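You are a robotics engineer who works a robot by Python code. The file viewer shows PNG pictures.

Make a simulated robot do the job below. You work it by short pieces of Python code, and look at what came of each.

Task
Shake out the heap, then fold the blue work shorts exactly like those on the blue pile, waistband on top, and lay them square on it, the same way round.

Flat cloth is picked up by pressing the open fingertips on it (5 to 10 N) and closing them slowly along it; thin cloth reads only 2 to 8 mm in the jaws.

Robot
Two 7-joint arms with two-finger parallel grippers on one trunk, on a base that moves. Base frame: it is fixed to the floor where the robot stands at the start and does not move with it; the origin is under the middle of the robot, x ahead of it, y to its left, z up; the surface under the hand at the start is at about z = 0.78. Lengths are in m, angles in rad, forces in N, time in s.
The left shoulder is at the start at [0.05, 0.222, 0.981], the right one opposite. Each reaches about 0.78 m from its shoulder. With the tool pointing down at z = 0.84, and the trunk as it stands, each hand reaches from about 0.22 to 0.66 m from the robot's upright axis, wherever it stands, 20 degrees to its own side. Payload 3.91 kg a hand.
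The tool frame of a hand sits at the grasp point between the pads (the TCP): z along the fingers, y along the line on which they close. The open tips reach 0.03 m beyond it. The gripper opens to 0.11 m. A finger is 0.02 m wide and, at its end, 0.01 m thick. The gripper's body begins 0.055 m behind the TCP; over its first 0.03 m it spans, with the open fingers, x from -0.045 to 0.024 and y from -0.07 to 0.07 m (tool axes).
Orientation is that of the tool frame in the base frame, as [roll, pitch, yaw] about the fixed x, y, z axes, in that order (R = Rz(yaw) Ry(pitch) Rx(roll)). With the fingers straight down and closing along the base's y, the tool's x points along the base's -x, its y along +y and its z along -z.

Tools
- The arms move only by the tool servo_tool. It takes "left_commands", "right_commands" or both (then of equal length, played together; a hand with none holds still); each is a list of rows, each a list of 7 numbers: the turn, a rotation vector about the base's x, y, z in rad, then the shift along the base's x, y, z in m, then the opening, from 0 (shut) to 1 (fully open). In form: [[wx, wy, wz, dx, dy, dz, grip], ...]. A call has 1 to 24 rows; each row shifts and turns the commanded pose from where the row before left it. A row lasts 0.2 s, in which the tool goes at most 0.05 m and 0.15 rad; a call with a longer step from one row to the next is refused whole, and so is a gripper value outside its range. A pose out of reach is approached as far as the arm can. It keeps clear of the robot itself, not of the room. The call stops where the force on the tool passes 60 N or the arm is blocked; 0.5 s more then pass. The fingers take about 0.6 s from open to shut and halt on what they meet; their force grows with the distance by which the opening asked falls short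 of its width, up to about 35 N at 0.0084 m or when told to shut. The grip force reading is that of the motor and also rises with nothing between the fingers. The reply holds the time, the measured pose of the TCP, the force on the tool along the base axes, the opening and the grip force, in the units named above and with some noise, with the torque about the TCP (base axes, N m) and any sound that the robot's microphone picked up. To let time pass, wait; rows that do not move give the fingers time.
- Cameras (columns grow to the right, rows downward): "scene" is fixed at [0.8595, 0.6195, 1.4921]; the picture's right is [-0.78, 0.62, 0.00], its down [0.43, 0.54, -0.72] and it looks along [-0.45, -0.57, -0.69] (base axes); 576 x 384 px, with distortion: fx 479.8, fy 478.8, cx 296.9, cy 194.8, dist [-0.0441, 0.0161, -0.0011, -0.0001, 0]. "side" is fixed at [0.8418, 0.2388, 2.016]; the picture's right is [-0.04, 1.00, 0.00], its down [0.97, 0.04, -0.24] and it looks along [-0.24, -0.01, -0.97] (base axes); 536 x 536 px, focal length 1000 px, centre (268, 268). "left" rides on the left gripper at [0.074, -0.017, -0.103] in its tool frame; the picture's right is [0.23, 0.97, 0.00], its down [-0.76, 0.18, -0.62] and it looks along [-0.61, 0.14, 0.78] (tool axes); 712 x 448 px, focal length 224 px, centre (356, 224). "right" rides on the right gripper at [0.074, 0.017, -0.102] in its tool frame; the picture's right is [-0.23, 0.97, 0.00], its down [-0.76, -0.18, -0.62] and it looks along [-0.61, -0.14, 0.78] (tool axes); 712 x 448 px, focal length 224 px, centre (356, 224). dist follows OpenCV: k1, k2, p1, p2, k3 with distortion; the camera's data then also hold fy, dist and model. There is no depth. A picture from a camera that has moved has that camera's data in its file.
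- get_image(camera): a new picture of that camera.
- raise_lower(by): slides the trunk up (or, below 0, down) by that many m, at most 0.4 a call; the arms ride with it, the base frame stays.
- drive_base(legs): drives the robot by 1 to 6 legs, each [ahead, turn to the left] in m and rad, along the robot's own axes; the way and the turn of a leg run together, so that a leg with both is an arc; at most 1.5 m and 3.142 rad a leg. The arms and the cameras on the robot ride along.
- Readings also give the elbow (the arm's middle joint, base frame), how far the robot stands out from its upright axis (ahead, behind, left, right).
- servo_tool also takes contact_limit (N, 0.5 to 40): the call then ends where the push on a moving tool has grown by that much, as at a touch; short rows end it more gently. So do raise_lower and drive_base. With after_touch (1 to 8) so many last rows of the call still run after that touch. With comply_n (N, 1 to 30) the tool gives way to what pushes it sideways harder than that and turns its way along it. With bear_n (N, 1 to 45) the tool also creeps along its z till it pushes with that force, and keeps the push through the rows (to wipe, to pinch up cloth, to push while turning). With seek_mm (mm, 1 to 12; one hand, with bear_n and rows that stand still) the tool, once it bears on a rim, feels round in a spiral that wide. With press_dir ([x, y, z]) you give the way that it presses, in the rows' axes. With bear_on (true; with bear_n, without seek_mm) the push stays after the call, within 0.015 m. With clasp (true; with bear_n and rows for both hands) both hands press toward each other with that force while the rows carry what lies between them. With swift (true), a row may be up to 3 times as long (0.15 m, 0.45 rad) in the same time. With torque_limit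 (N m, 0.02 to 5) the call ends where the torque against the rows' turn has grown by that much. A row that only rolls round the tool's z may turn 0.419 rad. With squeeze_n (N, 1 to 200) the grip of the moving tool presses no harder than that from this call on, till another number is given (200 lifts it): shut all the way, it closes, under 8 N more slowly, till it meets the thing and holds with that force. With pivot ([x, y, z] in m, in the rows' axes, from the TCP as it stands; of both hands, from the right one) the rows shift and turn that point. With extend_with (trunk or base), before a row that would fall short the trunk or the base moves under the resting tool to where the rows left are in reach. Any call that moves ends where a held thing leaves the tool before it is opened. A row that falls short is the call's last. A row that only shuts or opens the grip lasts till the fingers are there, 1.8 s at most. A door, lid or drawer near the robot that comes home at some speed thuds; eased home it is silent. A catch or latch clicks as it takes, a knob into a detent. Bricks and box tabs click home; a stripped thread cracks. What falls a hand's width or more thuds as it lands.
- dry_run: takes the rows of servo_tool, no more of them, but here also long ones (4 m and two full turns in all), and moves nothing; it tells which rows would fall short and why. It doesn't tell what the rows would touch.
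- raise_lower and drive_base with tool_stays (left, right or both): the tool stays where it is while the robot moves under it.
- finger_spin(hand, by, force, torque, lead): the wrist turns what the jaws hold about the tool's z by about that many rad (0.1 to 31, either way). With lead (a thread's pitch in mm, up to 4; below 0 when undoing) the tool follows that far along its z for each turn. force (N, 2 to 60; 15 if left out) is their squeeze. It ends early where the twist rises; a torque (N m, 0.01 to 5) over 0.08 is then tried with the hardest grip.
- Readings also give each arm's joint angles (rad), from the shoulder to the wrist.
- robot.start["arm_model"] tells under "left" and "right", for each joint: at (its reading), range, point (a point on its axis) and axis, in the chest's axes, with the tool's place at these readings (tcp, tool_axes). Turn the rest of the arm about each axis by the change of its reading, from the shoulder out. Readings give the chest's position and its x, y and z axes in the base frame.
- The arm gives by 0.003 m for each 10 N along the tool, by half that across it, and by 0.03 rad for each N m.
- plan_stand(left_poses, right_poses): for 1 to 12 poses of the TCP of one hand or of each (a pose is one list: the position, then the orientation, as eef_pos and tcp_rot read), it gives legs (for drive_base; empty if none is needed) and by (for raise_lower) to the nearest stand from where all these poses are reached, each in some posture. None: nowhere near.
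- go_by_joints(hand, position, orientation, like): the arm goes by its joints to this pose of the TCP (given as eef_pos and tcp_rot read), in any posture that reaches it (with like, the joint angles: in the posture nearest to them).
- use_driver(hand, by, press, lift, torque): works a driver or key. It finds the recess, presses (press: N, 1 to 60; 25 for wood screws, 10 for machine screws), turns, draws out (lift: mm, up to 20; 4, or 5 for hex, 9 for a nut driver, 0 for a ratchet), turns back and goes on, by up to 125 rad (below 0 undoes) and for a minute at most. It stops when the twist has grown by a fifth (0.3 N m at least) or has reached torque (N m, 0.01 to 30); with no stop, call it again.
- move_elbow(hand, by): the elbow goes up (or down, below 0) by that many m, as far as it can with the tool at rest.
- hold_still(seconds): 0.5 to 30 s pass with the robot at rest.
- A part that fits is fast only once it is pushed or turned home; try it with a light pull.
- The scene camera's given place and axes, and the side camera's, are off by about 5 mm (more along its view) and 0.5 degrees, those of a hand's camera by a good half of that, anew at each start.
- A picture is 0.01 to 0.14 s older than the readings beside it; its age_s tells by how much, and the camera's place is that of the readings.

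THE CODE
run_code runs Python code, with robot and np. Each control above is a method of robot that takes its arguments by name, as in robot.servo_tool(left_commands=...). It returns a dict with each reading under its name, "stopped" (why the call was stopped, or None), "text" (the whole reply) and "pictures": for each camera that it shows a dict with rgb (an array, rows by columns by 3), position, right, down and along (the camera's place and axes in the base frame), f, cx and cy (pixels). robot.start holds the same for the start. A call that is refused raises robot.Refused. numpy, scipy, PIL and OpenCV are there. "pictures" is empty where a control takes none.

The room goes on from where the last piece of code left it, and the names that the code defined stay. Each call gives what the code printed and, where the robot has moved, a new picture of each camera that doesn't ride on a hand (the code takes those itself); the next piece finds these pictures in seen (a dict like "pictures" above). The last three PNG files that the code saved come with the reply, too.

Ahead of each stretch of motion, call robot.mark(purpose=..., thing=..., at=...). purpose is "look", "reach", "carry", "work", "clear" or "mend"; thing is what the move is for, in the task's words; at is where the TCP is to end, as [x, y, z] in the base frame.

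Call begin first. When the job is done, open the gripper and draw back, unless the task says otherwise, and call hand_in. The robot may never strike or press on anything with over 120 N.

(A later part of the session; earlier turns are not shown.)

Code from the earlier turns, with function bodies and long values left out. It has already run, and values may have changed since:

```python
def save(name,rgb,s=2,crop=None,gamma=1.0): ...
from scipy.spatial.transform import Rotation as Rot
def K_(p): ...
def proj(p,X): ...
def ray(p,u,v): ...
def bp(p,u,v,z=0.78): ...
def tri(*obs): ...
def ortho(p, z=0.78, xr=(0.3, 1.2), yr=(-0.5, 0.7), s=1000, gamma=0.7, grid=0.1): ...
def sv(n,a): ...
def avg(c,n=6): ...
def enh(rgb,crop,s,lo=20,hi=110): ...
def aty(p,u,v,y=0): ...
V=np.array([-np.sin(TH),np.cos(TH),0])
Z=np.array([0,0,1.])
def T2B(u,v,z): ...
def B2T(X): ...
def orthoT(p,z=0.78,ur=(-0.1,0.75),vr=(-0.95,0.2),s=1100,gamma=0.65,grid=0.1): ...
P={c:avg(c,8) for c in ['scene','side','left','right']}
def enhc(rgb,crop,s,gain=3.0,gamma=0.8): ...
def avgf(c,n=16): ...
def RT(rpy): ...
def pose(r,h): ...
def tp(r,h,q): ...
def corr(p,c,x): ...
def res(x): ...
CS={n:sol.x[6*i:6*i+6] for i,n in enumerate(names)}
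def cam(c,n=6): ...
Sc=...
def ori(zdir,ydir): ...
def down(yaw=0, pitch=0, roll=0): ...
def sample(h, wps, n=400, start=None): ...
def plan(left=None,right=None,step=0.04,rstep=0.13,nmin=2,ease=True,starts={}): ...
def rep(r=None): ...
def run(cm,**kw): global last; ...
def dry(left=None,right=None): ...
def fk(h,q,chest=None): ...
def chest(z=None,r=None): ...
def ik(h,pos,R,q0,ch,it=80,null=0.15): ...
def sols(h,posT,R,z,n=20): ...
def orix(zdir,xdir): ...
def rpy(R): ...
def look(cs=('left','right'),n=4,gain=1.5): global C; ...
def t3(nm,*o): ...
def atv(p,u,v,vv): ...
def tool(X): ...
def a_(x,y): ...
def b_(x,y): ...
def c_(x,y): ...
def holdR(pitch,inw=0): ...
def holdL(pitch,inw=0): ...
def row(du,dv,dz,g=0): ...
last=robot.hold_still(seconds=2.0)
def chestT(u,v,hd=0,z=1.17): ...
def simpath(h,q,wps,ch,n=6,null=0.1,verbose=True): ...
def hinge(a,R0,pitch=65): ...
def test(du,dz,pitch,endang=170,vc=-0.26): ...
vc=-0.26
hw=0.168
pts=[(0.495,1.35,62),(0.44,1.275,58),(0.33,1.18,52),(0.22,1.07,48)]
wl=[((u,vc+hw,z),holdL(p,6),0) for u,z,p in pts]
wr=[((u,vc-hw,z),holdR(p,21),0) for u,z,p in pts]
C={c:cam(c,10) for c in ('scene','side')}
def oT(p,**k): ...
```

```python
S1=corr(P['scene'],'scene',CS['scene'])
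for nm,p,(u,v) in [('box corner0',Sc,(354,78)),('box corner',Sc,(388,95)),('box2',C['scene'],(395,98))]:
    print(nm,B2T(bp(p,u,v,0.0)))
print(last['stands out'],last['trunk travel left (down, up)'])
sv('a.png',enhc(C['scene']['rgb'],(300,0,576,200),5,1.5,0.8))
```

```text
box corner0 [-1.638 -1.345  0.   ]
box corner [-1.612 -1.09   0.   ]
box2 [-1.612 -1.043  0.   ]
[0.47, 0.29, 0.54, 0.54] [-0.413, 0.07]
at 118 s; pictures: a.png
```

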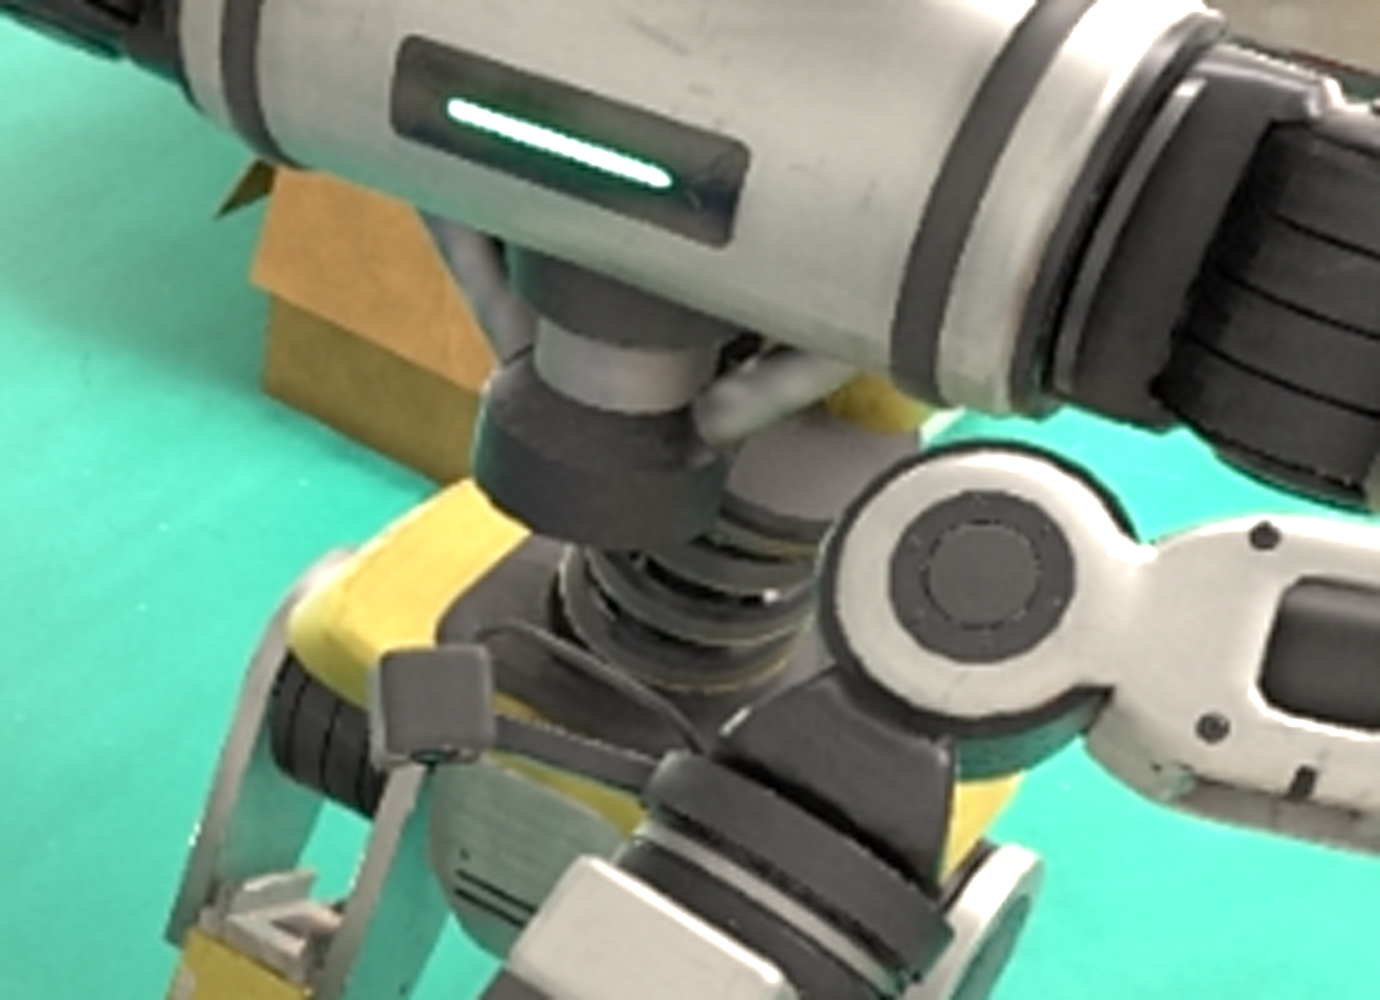

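```python
last=robot.drive_base(legs=[[-0.26,0]],tool_stays='both'); rep(); print(last['text'][:300] if last['stopped'] else '')
last=robot.raise_lower(by=-0.18,tool_stays='both'); rep()
print(B2T(np.r_[last['robot x, y, heading'][:2],0]))
pts=[(0.11,0.99,48),(0.02,0.89,50),(-0.02,0.83,52)]
wl=[((u,vc+hw,z),holdL(p,6),0) for u,z,p in pts]; wr=[((u,vc-hw,z),holdR(p,21),0) for u,z,p in pts]
dry(left=wl,right=wr)
```

```text
t 124.0 stopped None chest z 1.1711
left T [ 0.219 -0.092  1.069] z [ 0.745 -0.104 -0.659] y [-0.663 -0.005 -0.748] F [0.1, -0.8, -1.3] w 0.0033 gf 35.3 q [1.724, 0.539, -1.765, 1.182, -1.925, 0.799, -0.752] elb [-0.167  0.083  1.208]
right T [ 0.218 -0.428  1.069] z [ 0.696  0.36  -0.621] y [0.664 0.004 0.747] F [-3.4, 1.9, -1.8] w 0.0033 gf 34.9 q [1.81, 0.494, -1.984, 1.1, -1.323, 0.51, -1.164] elb [-0.17  -0.623  1.228]

t 127.8 stopped None chest z 0.9941
left T [ 0.218 -0.092  1.07 ] z [ 0.744 -0.106 -0.659] y [-0.663 -0.004 -0.748] F [1.3, -1.1, -0.2] w 0.0033 gf 35.1 q [1.97, 0.405, -1.623, 0.887, -1.663, 1.089, -1.07] elb [-0.17   0.046  1.102]
right T [ 0.217 -0.427  1.071] z [ 0.696  0.36  -0.621] y [0.664 0.004 0.747] F [-1.8, 2.0, -1.8] w 0.0033 gf 35.2 q [2.021, 0.379, -1.81, 0.806, -1.159, 0.911, -1.344] elb [-0.178 -0.589  1.113]
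[-0.481 -0.275  0.   ]
every row is in reach
at 128 s; pictures: scene, side
```

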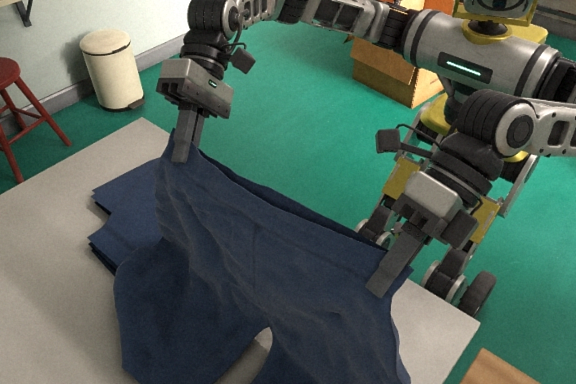

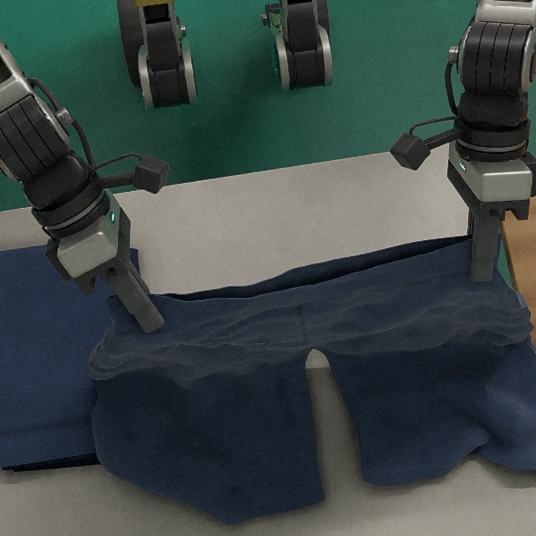

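```python
pts=[(0.11,0.99,48),(0.02,0.89,51),(-0.028,0.812,55)]
wl=[((u,vc+hw,z),holdL(p,6),0) for u,z,p in pts]; wr=[((u,vc-hw,z),holdR(p,21),0) for u,z,p in pts]
dry(left=wl,right=wr)
run(plan(left=wl,right=wr,step=0.033)); rep()
C={c:cam(c,8) for c in ('scene','side','left','right')}
sv('a.png',oT(C['side'],z=0.785,ur=(-0.12,0.55),vr=(-0.65,0.1),s=1600,gamma=0.8,gain=2.0))
sv('b.png',enhc(C['scene']['rgb'],(70,100,520,384),3,2.6,0.8))
```

```text
every row is in reach
["left joints allow a turn about the tool's z of: [3.491, -3.665]", "right joints allow a turn about the tool's z of: [4.538, -3.142]"]
t 131.0 stopped None chest z 0.9914
left T [-0.028 -0.092  0.811] z [ 0.817 -0.1   -0.568] y [-0.571 -0.001 -0.821] F [1.4, 0.7, -0.8] w 0.0033 gf 34.8 q [1.611, 1.042, -1.925, 2.365, -2.8, 1.161, 0.08] elb [-0.262  0.195  0.991]
right T [-0.028 -0.428  0.812] z [ 0.765  0.356 -0.536] y [0.573 0.004 0.82 ] F [-0.4, 1.8, -0.1] w 0.0033 gf 34.6 q [1.663, 1.077, -1.998, 2.313, -2.824, 0.784, 0.07] elb [-0.28  -0.75   0.998]
at 131 s; pictures: scene, side, a.png, b.png
```

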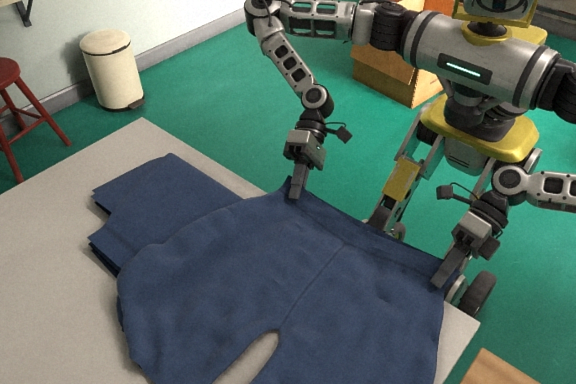

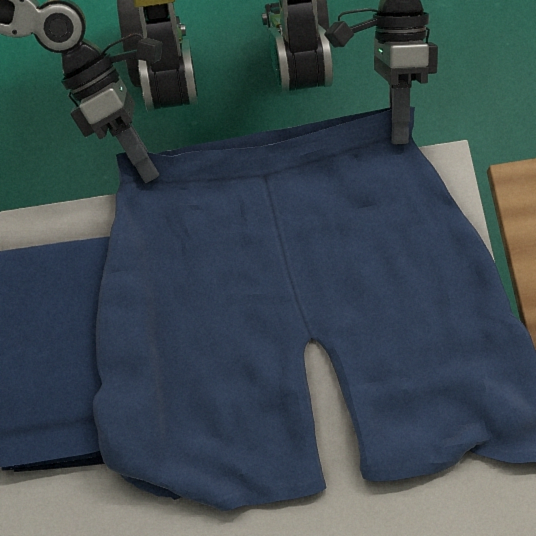

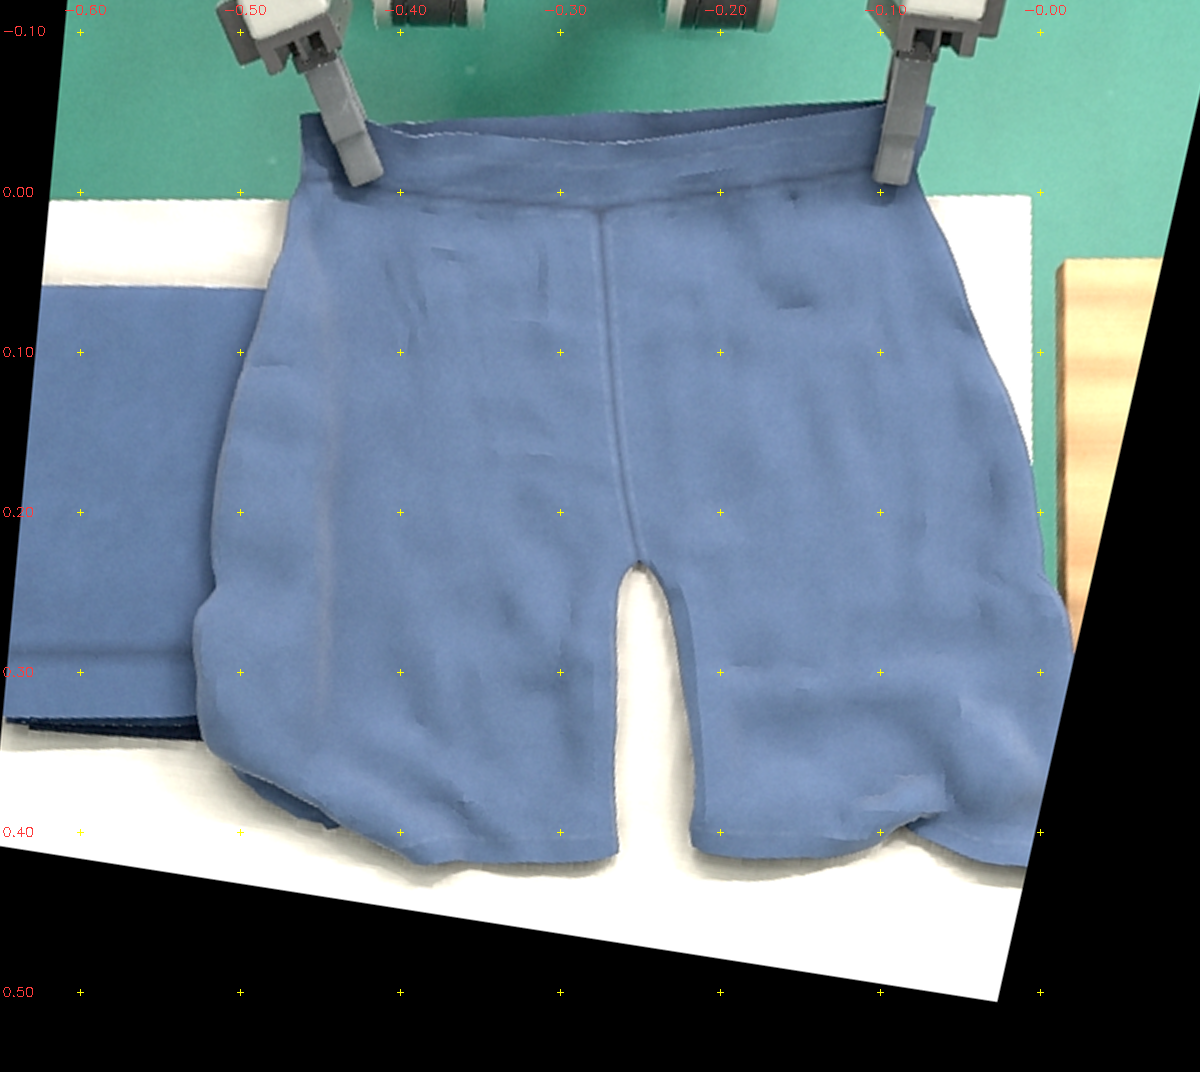

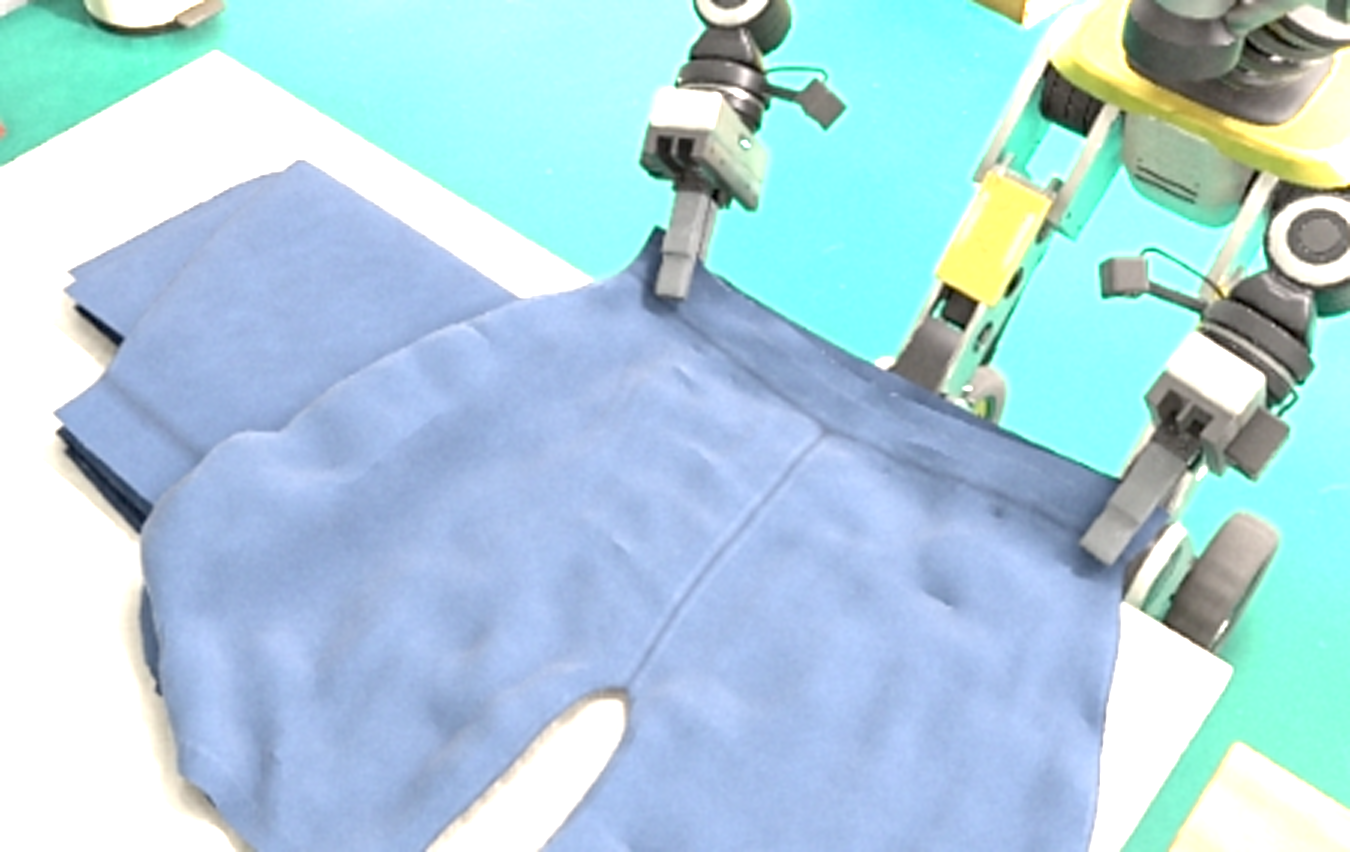

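```python
Ds,Ss=C['side'],C['scene']
t3('A corner',(Ds,116.5,154.5),(Ss,70+657/3,100+228/3))
t3('B corner',(Ds,414.5,107.5),(Ss,70+1168/3,100+517/3))
def foldpath(endang,pitch_end,vend=-0.430,yawend=0,zend=0.818):
    w=[]
    for a in (30,60,90,120,150,180):
        s=a/180; pt=55+(pitch_end-55)*s
        R=hinge(a*endang/180,holdL(pt,6),pt)
        R=Rot.from_rotvec(Z*np.radians(yawend*s)).as_matrix()@R
        v0=-0.092; cen=(v0+vend)/2; r=(v0-vend)/2
        w.append(((-0.028,cen+r*np.cos(np.radians(a)),0.812+(zend-0.812)*s+0.125*np.sin(np.radians(a))),R,0))
    return w
for ea,pe,yw in [(180,55,0),(175,50,-5),(170,50,-8),(165,45,-8)]:
    wl=foldpath(ea,pe,yawend=yw); wr=[((-0.06,-0.62,0.86),holdR(45,21),0.5)]*6
    print(ea,pe,yw,end=' '); dry(left=wl,right=wr)
```

```text
A corner [-0.035 -0.458  0.819] [0.0001, 0.0001]
B corner [-0.039 -0.073  0.818] [0.0001, 0.0001]
180 55 0 every row is in reach
175 50 -5 every row is in reach
170 50 -8 every row is in reach
165 45 -8 every row is in reach
at 131 s; pictures: scene, side
```

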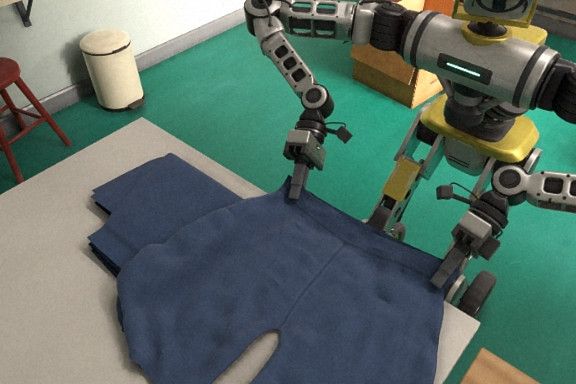

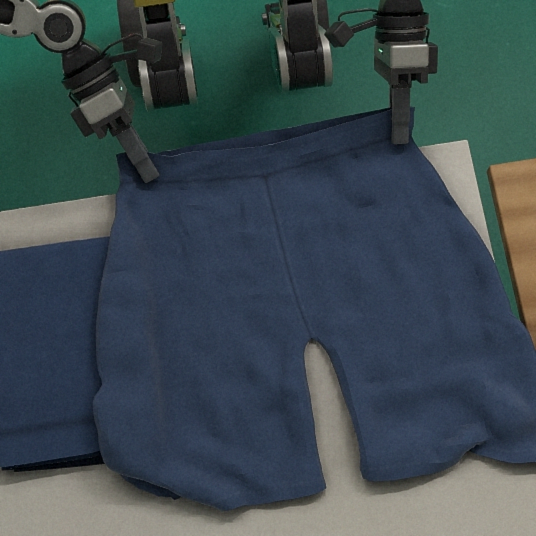

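```python
robot.mark(purpose='clear',thing='right end of the waistband',at=T2B(-0.07,-0.62,0.86).tolist())
wr=[((-0.032,-0.428,0.808),None,0.45),((-0.055,-0.445,0.805),holdR(50,21),0.55),((-0.075,-0.52,0.83),holdR(45,21),0.55),((-0.065,-0.62,0.86),holdR(45,21),0.55)]
dry(right=wr)
run({'right_commands':[[0,0,0,0,0,0,g] for g in (0.25,0.45)]})
run(plan(right=wr,step=0.03)); rep()
C0={c:cam(c,2) for c in ('scene','side')}
robot.mark(purpose='work',thing='blue work shorts: fold lengthwise, left half onto right',at=T2B(-0.028,-0.435,0.818).tolist())
wl=foldpath(178,52,vend=-0.432,yawend=-3)
run(plan(left=wl[:5],step=0.03,rstep=0.14)); rep()
C={c:cam(c,4) for c in ('scene','side','left','right')}
sv('a.png',oT(C['side'],z=0.785,ur=(-0.12,0.55),vr=(-0.65,0.1),s=1500,gamma=0.8,gain=2.0))
sv('b.png',enhc(C['scene']['rgb'],(70,100,520,384),3,2.6,0.8))
```

```text
every row is in reach
["right joints allow a turn about the tool's z of: [4.538, -3.142]"]
["right joints allow a turn about the tool's z of: [4.189, -1.571]"]
t 134.9 stopped None chest z 0.9905
left T [-0.028 -0.092  0.812] z [ 0.816 -0.102 -0.569] y [-0.572  0.    -0.82 ] F [1.5, 1.1, -0.9] w 0.0033 gf 35.3 q [1.614, 1.042, -1.923, 2.367, -2.793, 1.161, 0.077] elb [-0.263  0.195  0.991]
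right T [-0.065 -0.62   0.861] z [ 0.66   0.359 -0.66 ] y [ 0.709 -0.004  0.706] F [-1.8, 0.5, -2.0] w 0.0603 gf 0.1 q [2.051, 1.731, -2.018, 2.161, -1.55, 0.787, -1.311] elb [-0.46  -0.792  0.969]
["left joints allow a turn about the tool's z of: [0.698, -5.76]"]
t 139.2 stopped None chest z 0.9914
left T [-0.028 -0.409  0.879] z [ 0.761  0.056 -0.646] y [0.538 0.503 0.677] F [2.1, 1.1, -1.1] w 0.0033 gf 35.4 q [2.114, -0.307, -1.993, 1.532, -1.859, 1.311, -2.231] elb [-0.19  -0.161  1.128]
right T [-0.065 -0.62   0.861] z [ 0.66   0.358 -0.661] y [ 0.708 -0.003  0.706] F [-1.2, -0.6, -2.1] w 0.0603 gf 0.1 q [2.049, 1.73, -2.021, 2.161, -1.557, 0.784, -1.307] elb [-0.46  -0.792  0.97 ]
at 139 s; pictures: scene, side, a.png, b.png
```

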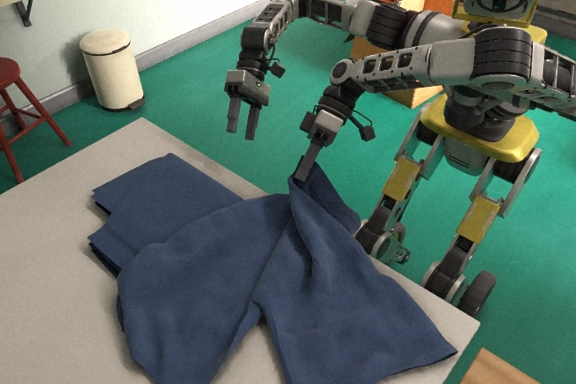

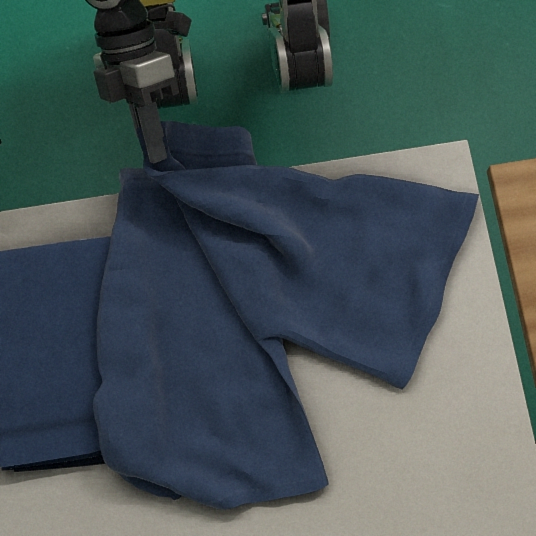

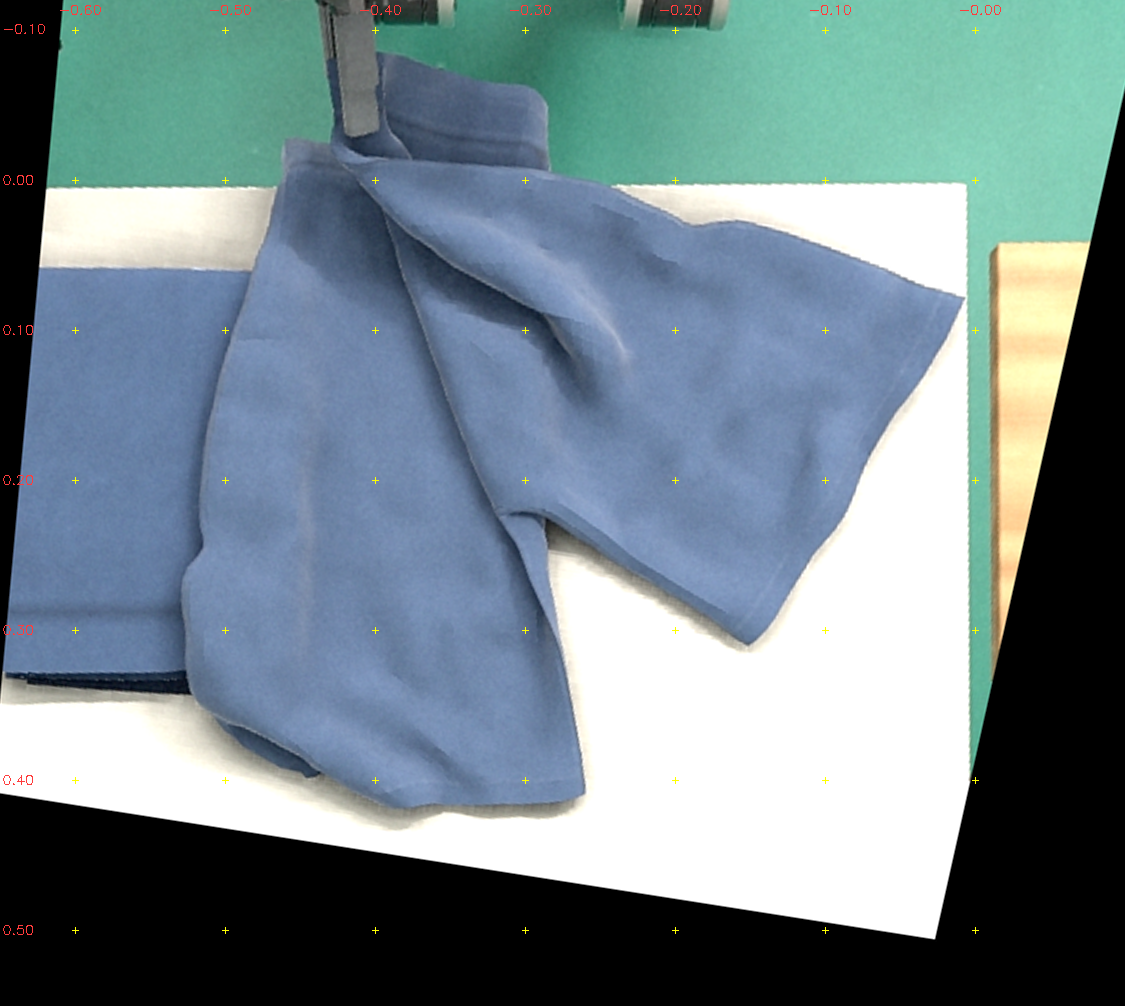

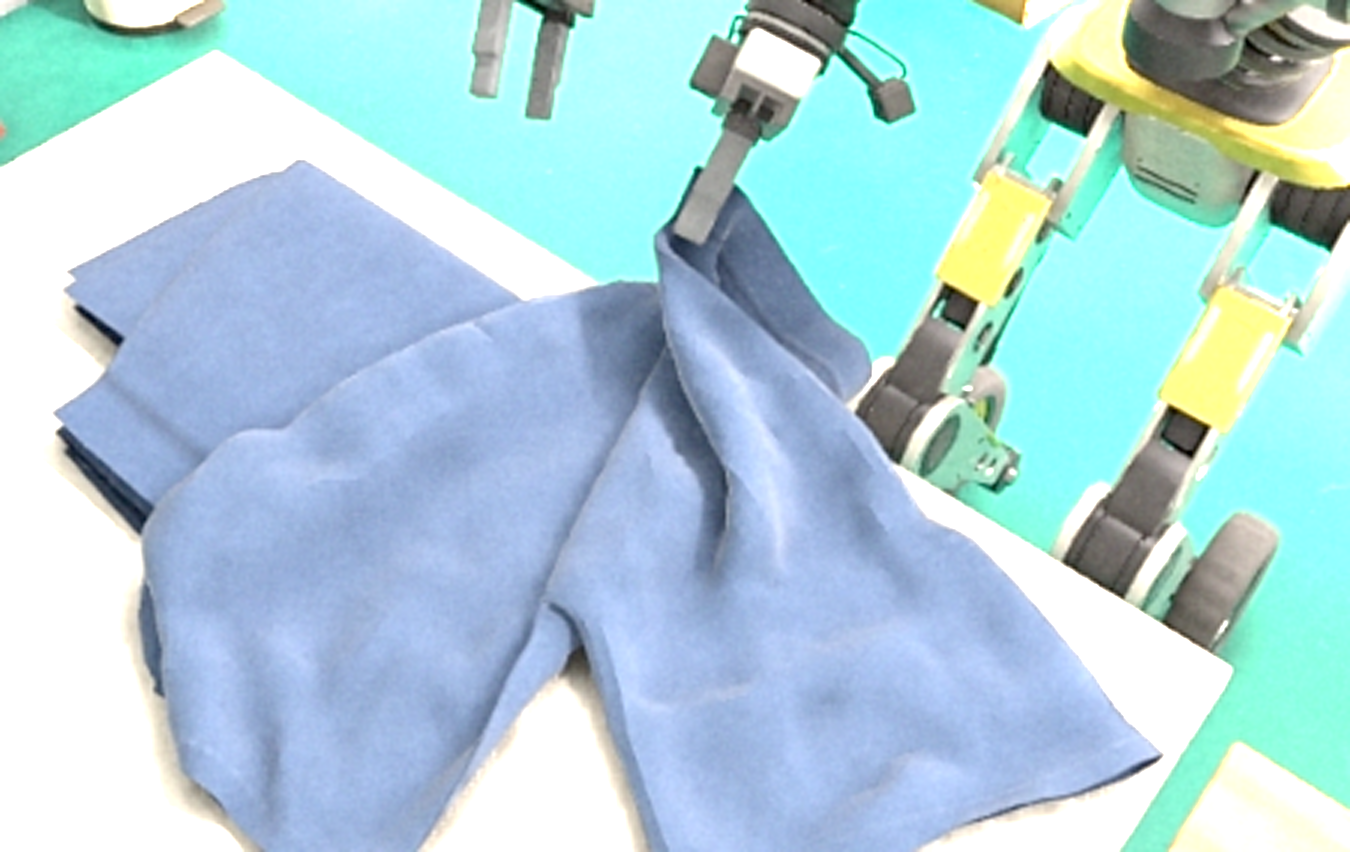

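```python
Ds,Ss=C['side'],C['scene']
print(B2T(bp(Ds,121,169,0.775)))
Rend=wl[-1][1]
run(plan(left=[((-0.024,-0.434,0.835),Rend,0),((-0.023,-0.439,0.813),Rend,0)],step=0.02,rstep=0.12)); rep()
C={c:cam(c,4) for c in ('scene','side','left','right')}
sv('a.png',enhc(C['side']['rgb'],(80,100,300,260),6,2.6,0.8))
sv('b.png',enhc(C['scene']['rgb'],(230,140,400,280),6,2.6,0.8))
sv('c.png',np.vstack([enhc(C['left']['rgb'],(0,0,712,300),2,1.5,0.9),enhc(C['right']['rgb'],(0,0,712,300),2,1.5,0.9)]))
```

```text
[-0.031 -0.459  0.775]
["left joints allow a turn about the tool's z of: [0.175, -6.109]"]
t 141.1 stopped None chest z 0.9912
left T [-0.023 -0.439  0.813] z [ 0.788  0.067 -0.612] y [0.613 0.005 0.79 ] F [0.4, 0.5, 0.7] w 0.0033 gf 34.9 q [1.822, -0.408, -2.002, 1.365, -2.114, 1.415, -2.735] elb [-0.173 -0.189  1.049]
right T [-0.065 -0.62   0.861] z [ 0.66   0.358 -0.661] y [ 0.708 -0.003  0.706] F [-0.8, 0.3, -1.0] w 0.0603 gf 0.1 q [2.049, 1.73, -2.019, 2.161, -1.555, 0.784, -1.307] elb [-0.46  -0.792  0.97 ]
at 142 s; pictures: scene, side, a.png, b.png, c.png
```

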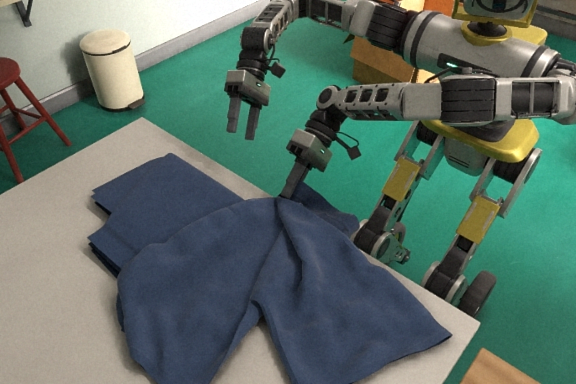

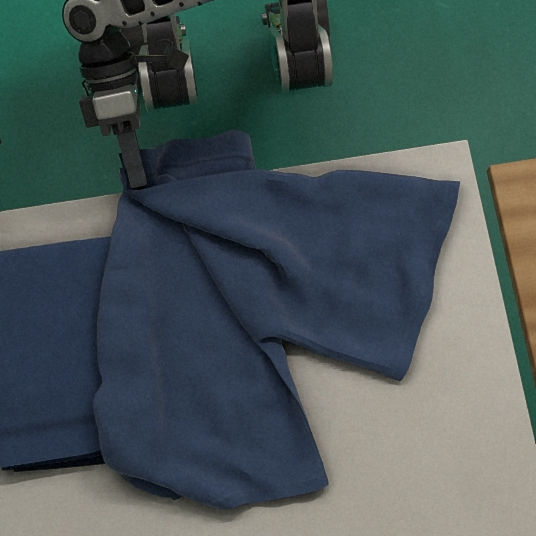

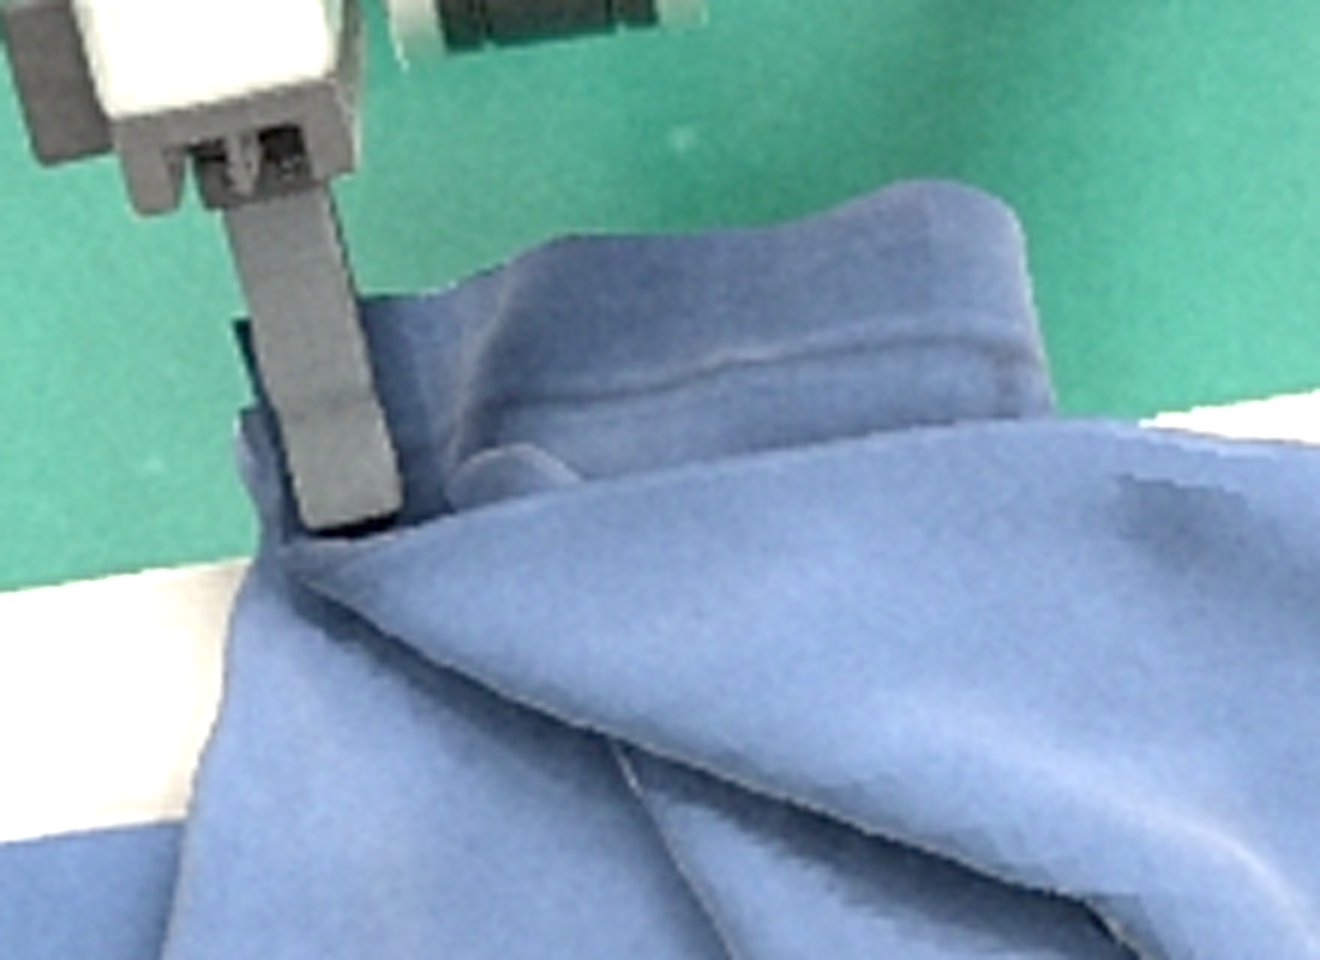

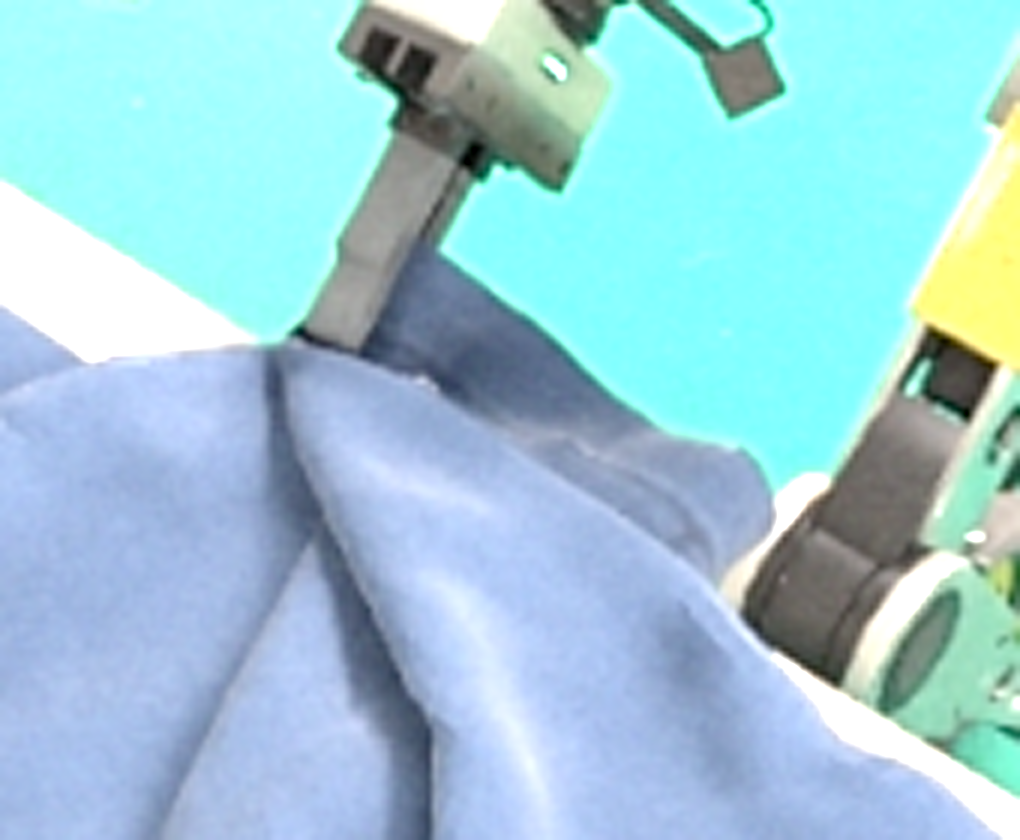

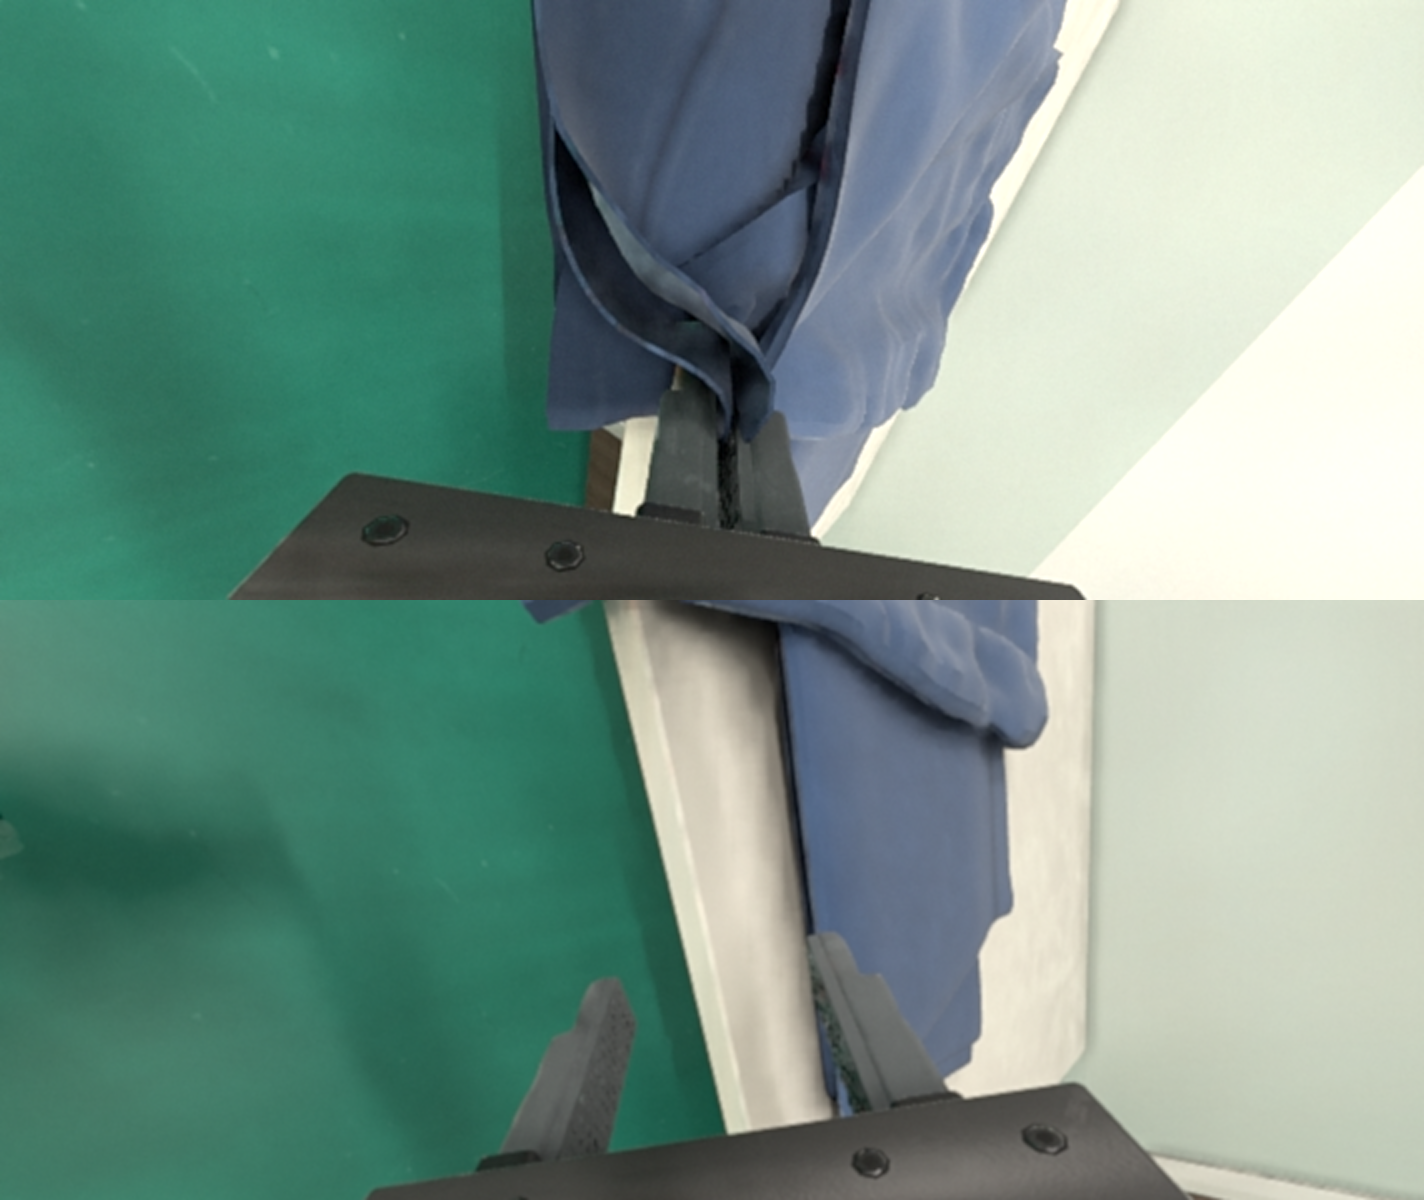

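```python
robot.mark(purpose='clear',thing='left end of the waistband',at=T2B(-0.085,-0.41,0.85).tolist())
run({'left_commands':[[0,0,0]+(0.002*Z-0.001*V).tolist()+[0.12],[0,0,0]+(0.002*Z).tolist()+[0.22],[0,0,0,0,0,0,0.22]]})
wl=[((-0.05,-0.441,0.83),None,0.25),((-0.085,-0.42,0.85),hinge(160,holdL(52,3),52),0.4)]
run(plan(left=wl,step=0.02,rstep=0.12)); rep()
C={c:cam(c,4) for c in ('scene','side','left','right')}
sv('a.png',enhc(C['side']['rgb'],(80,100,300,260),6,2.6,0.8))
sv('b.png',enhc(C['scene']['rgb'],(230,140,400,280),6,2.6,0.8))
sv('c.png',np.vstack([enhc(C['left']['rgb'],(0,0,712,300),2,1.5,0.9),enhc(C['right']['rgb'],(0,0,712,300),2,1.5,0.9)]))
```

```text
["left joints allow a turn about the tool's z of: [0.175, -6.109]"]
["left joints allow a turn about the tool's z of: [0.698, -5.76]"]
t 144.2 stopped None chest z 0.9906
left T [-0.085 -0.419  0.85 ] z [ 0.777  0.043 -0.628] y [0.578 0.348 0.738] F [0.0, 0.0, -1.7] w 0.0447 gf 0.1 q [1.873, -0.318, -1.834, 1.653, -2.105, 1.609, -2.304] elb [-0.166 -0.164  1.068]
right T [-0.065 -0.62   0.861] z [ 0.66   0.358 -0.661] y [ 0.708 -0.003  0.706] F [-1.1, -0.2, -1.1] w 0.0603 gf 0.0 q [2.049, 1.73, -2.019, 2.161, -1.555, 0.785, -1.307] elb [-0.46  -0.792  0.969]
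at 145 s; pictures: scene, side, a.png, b.png, c.png
```

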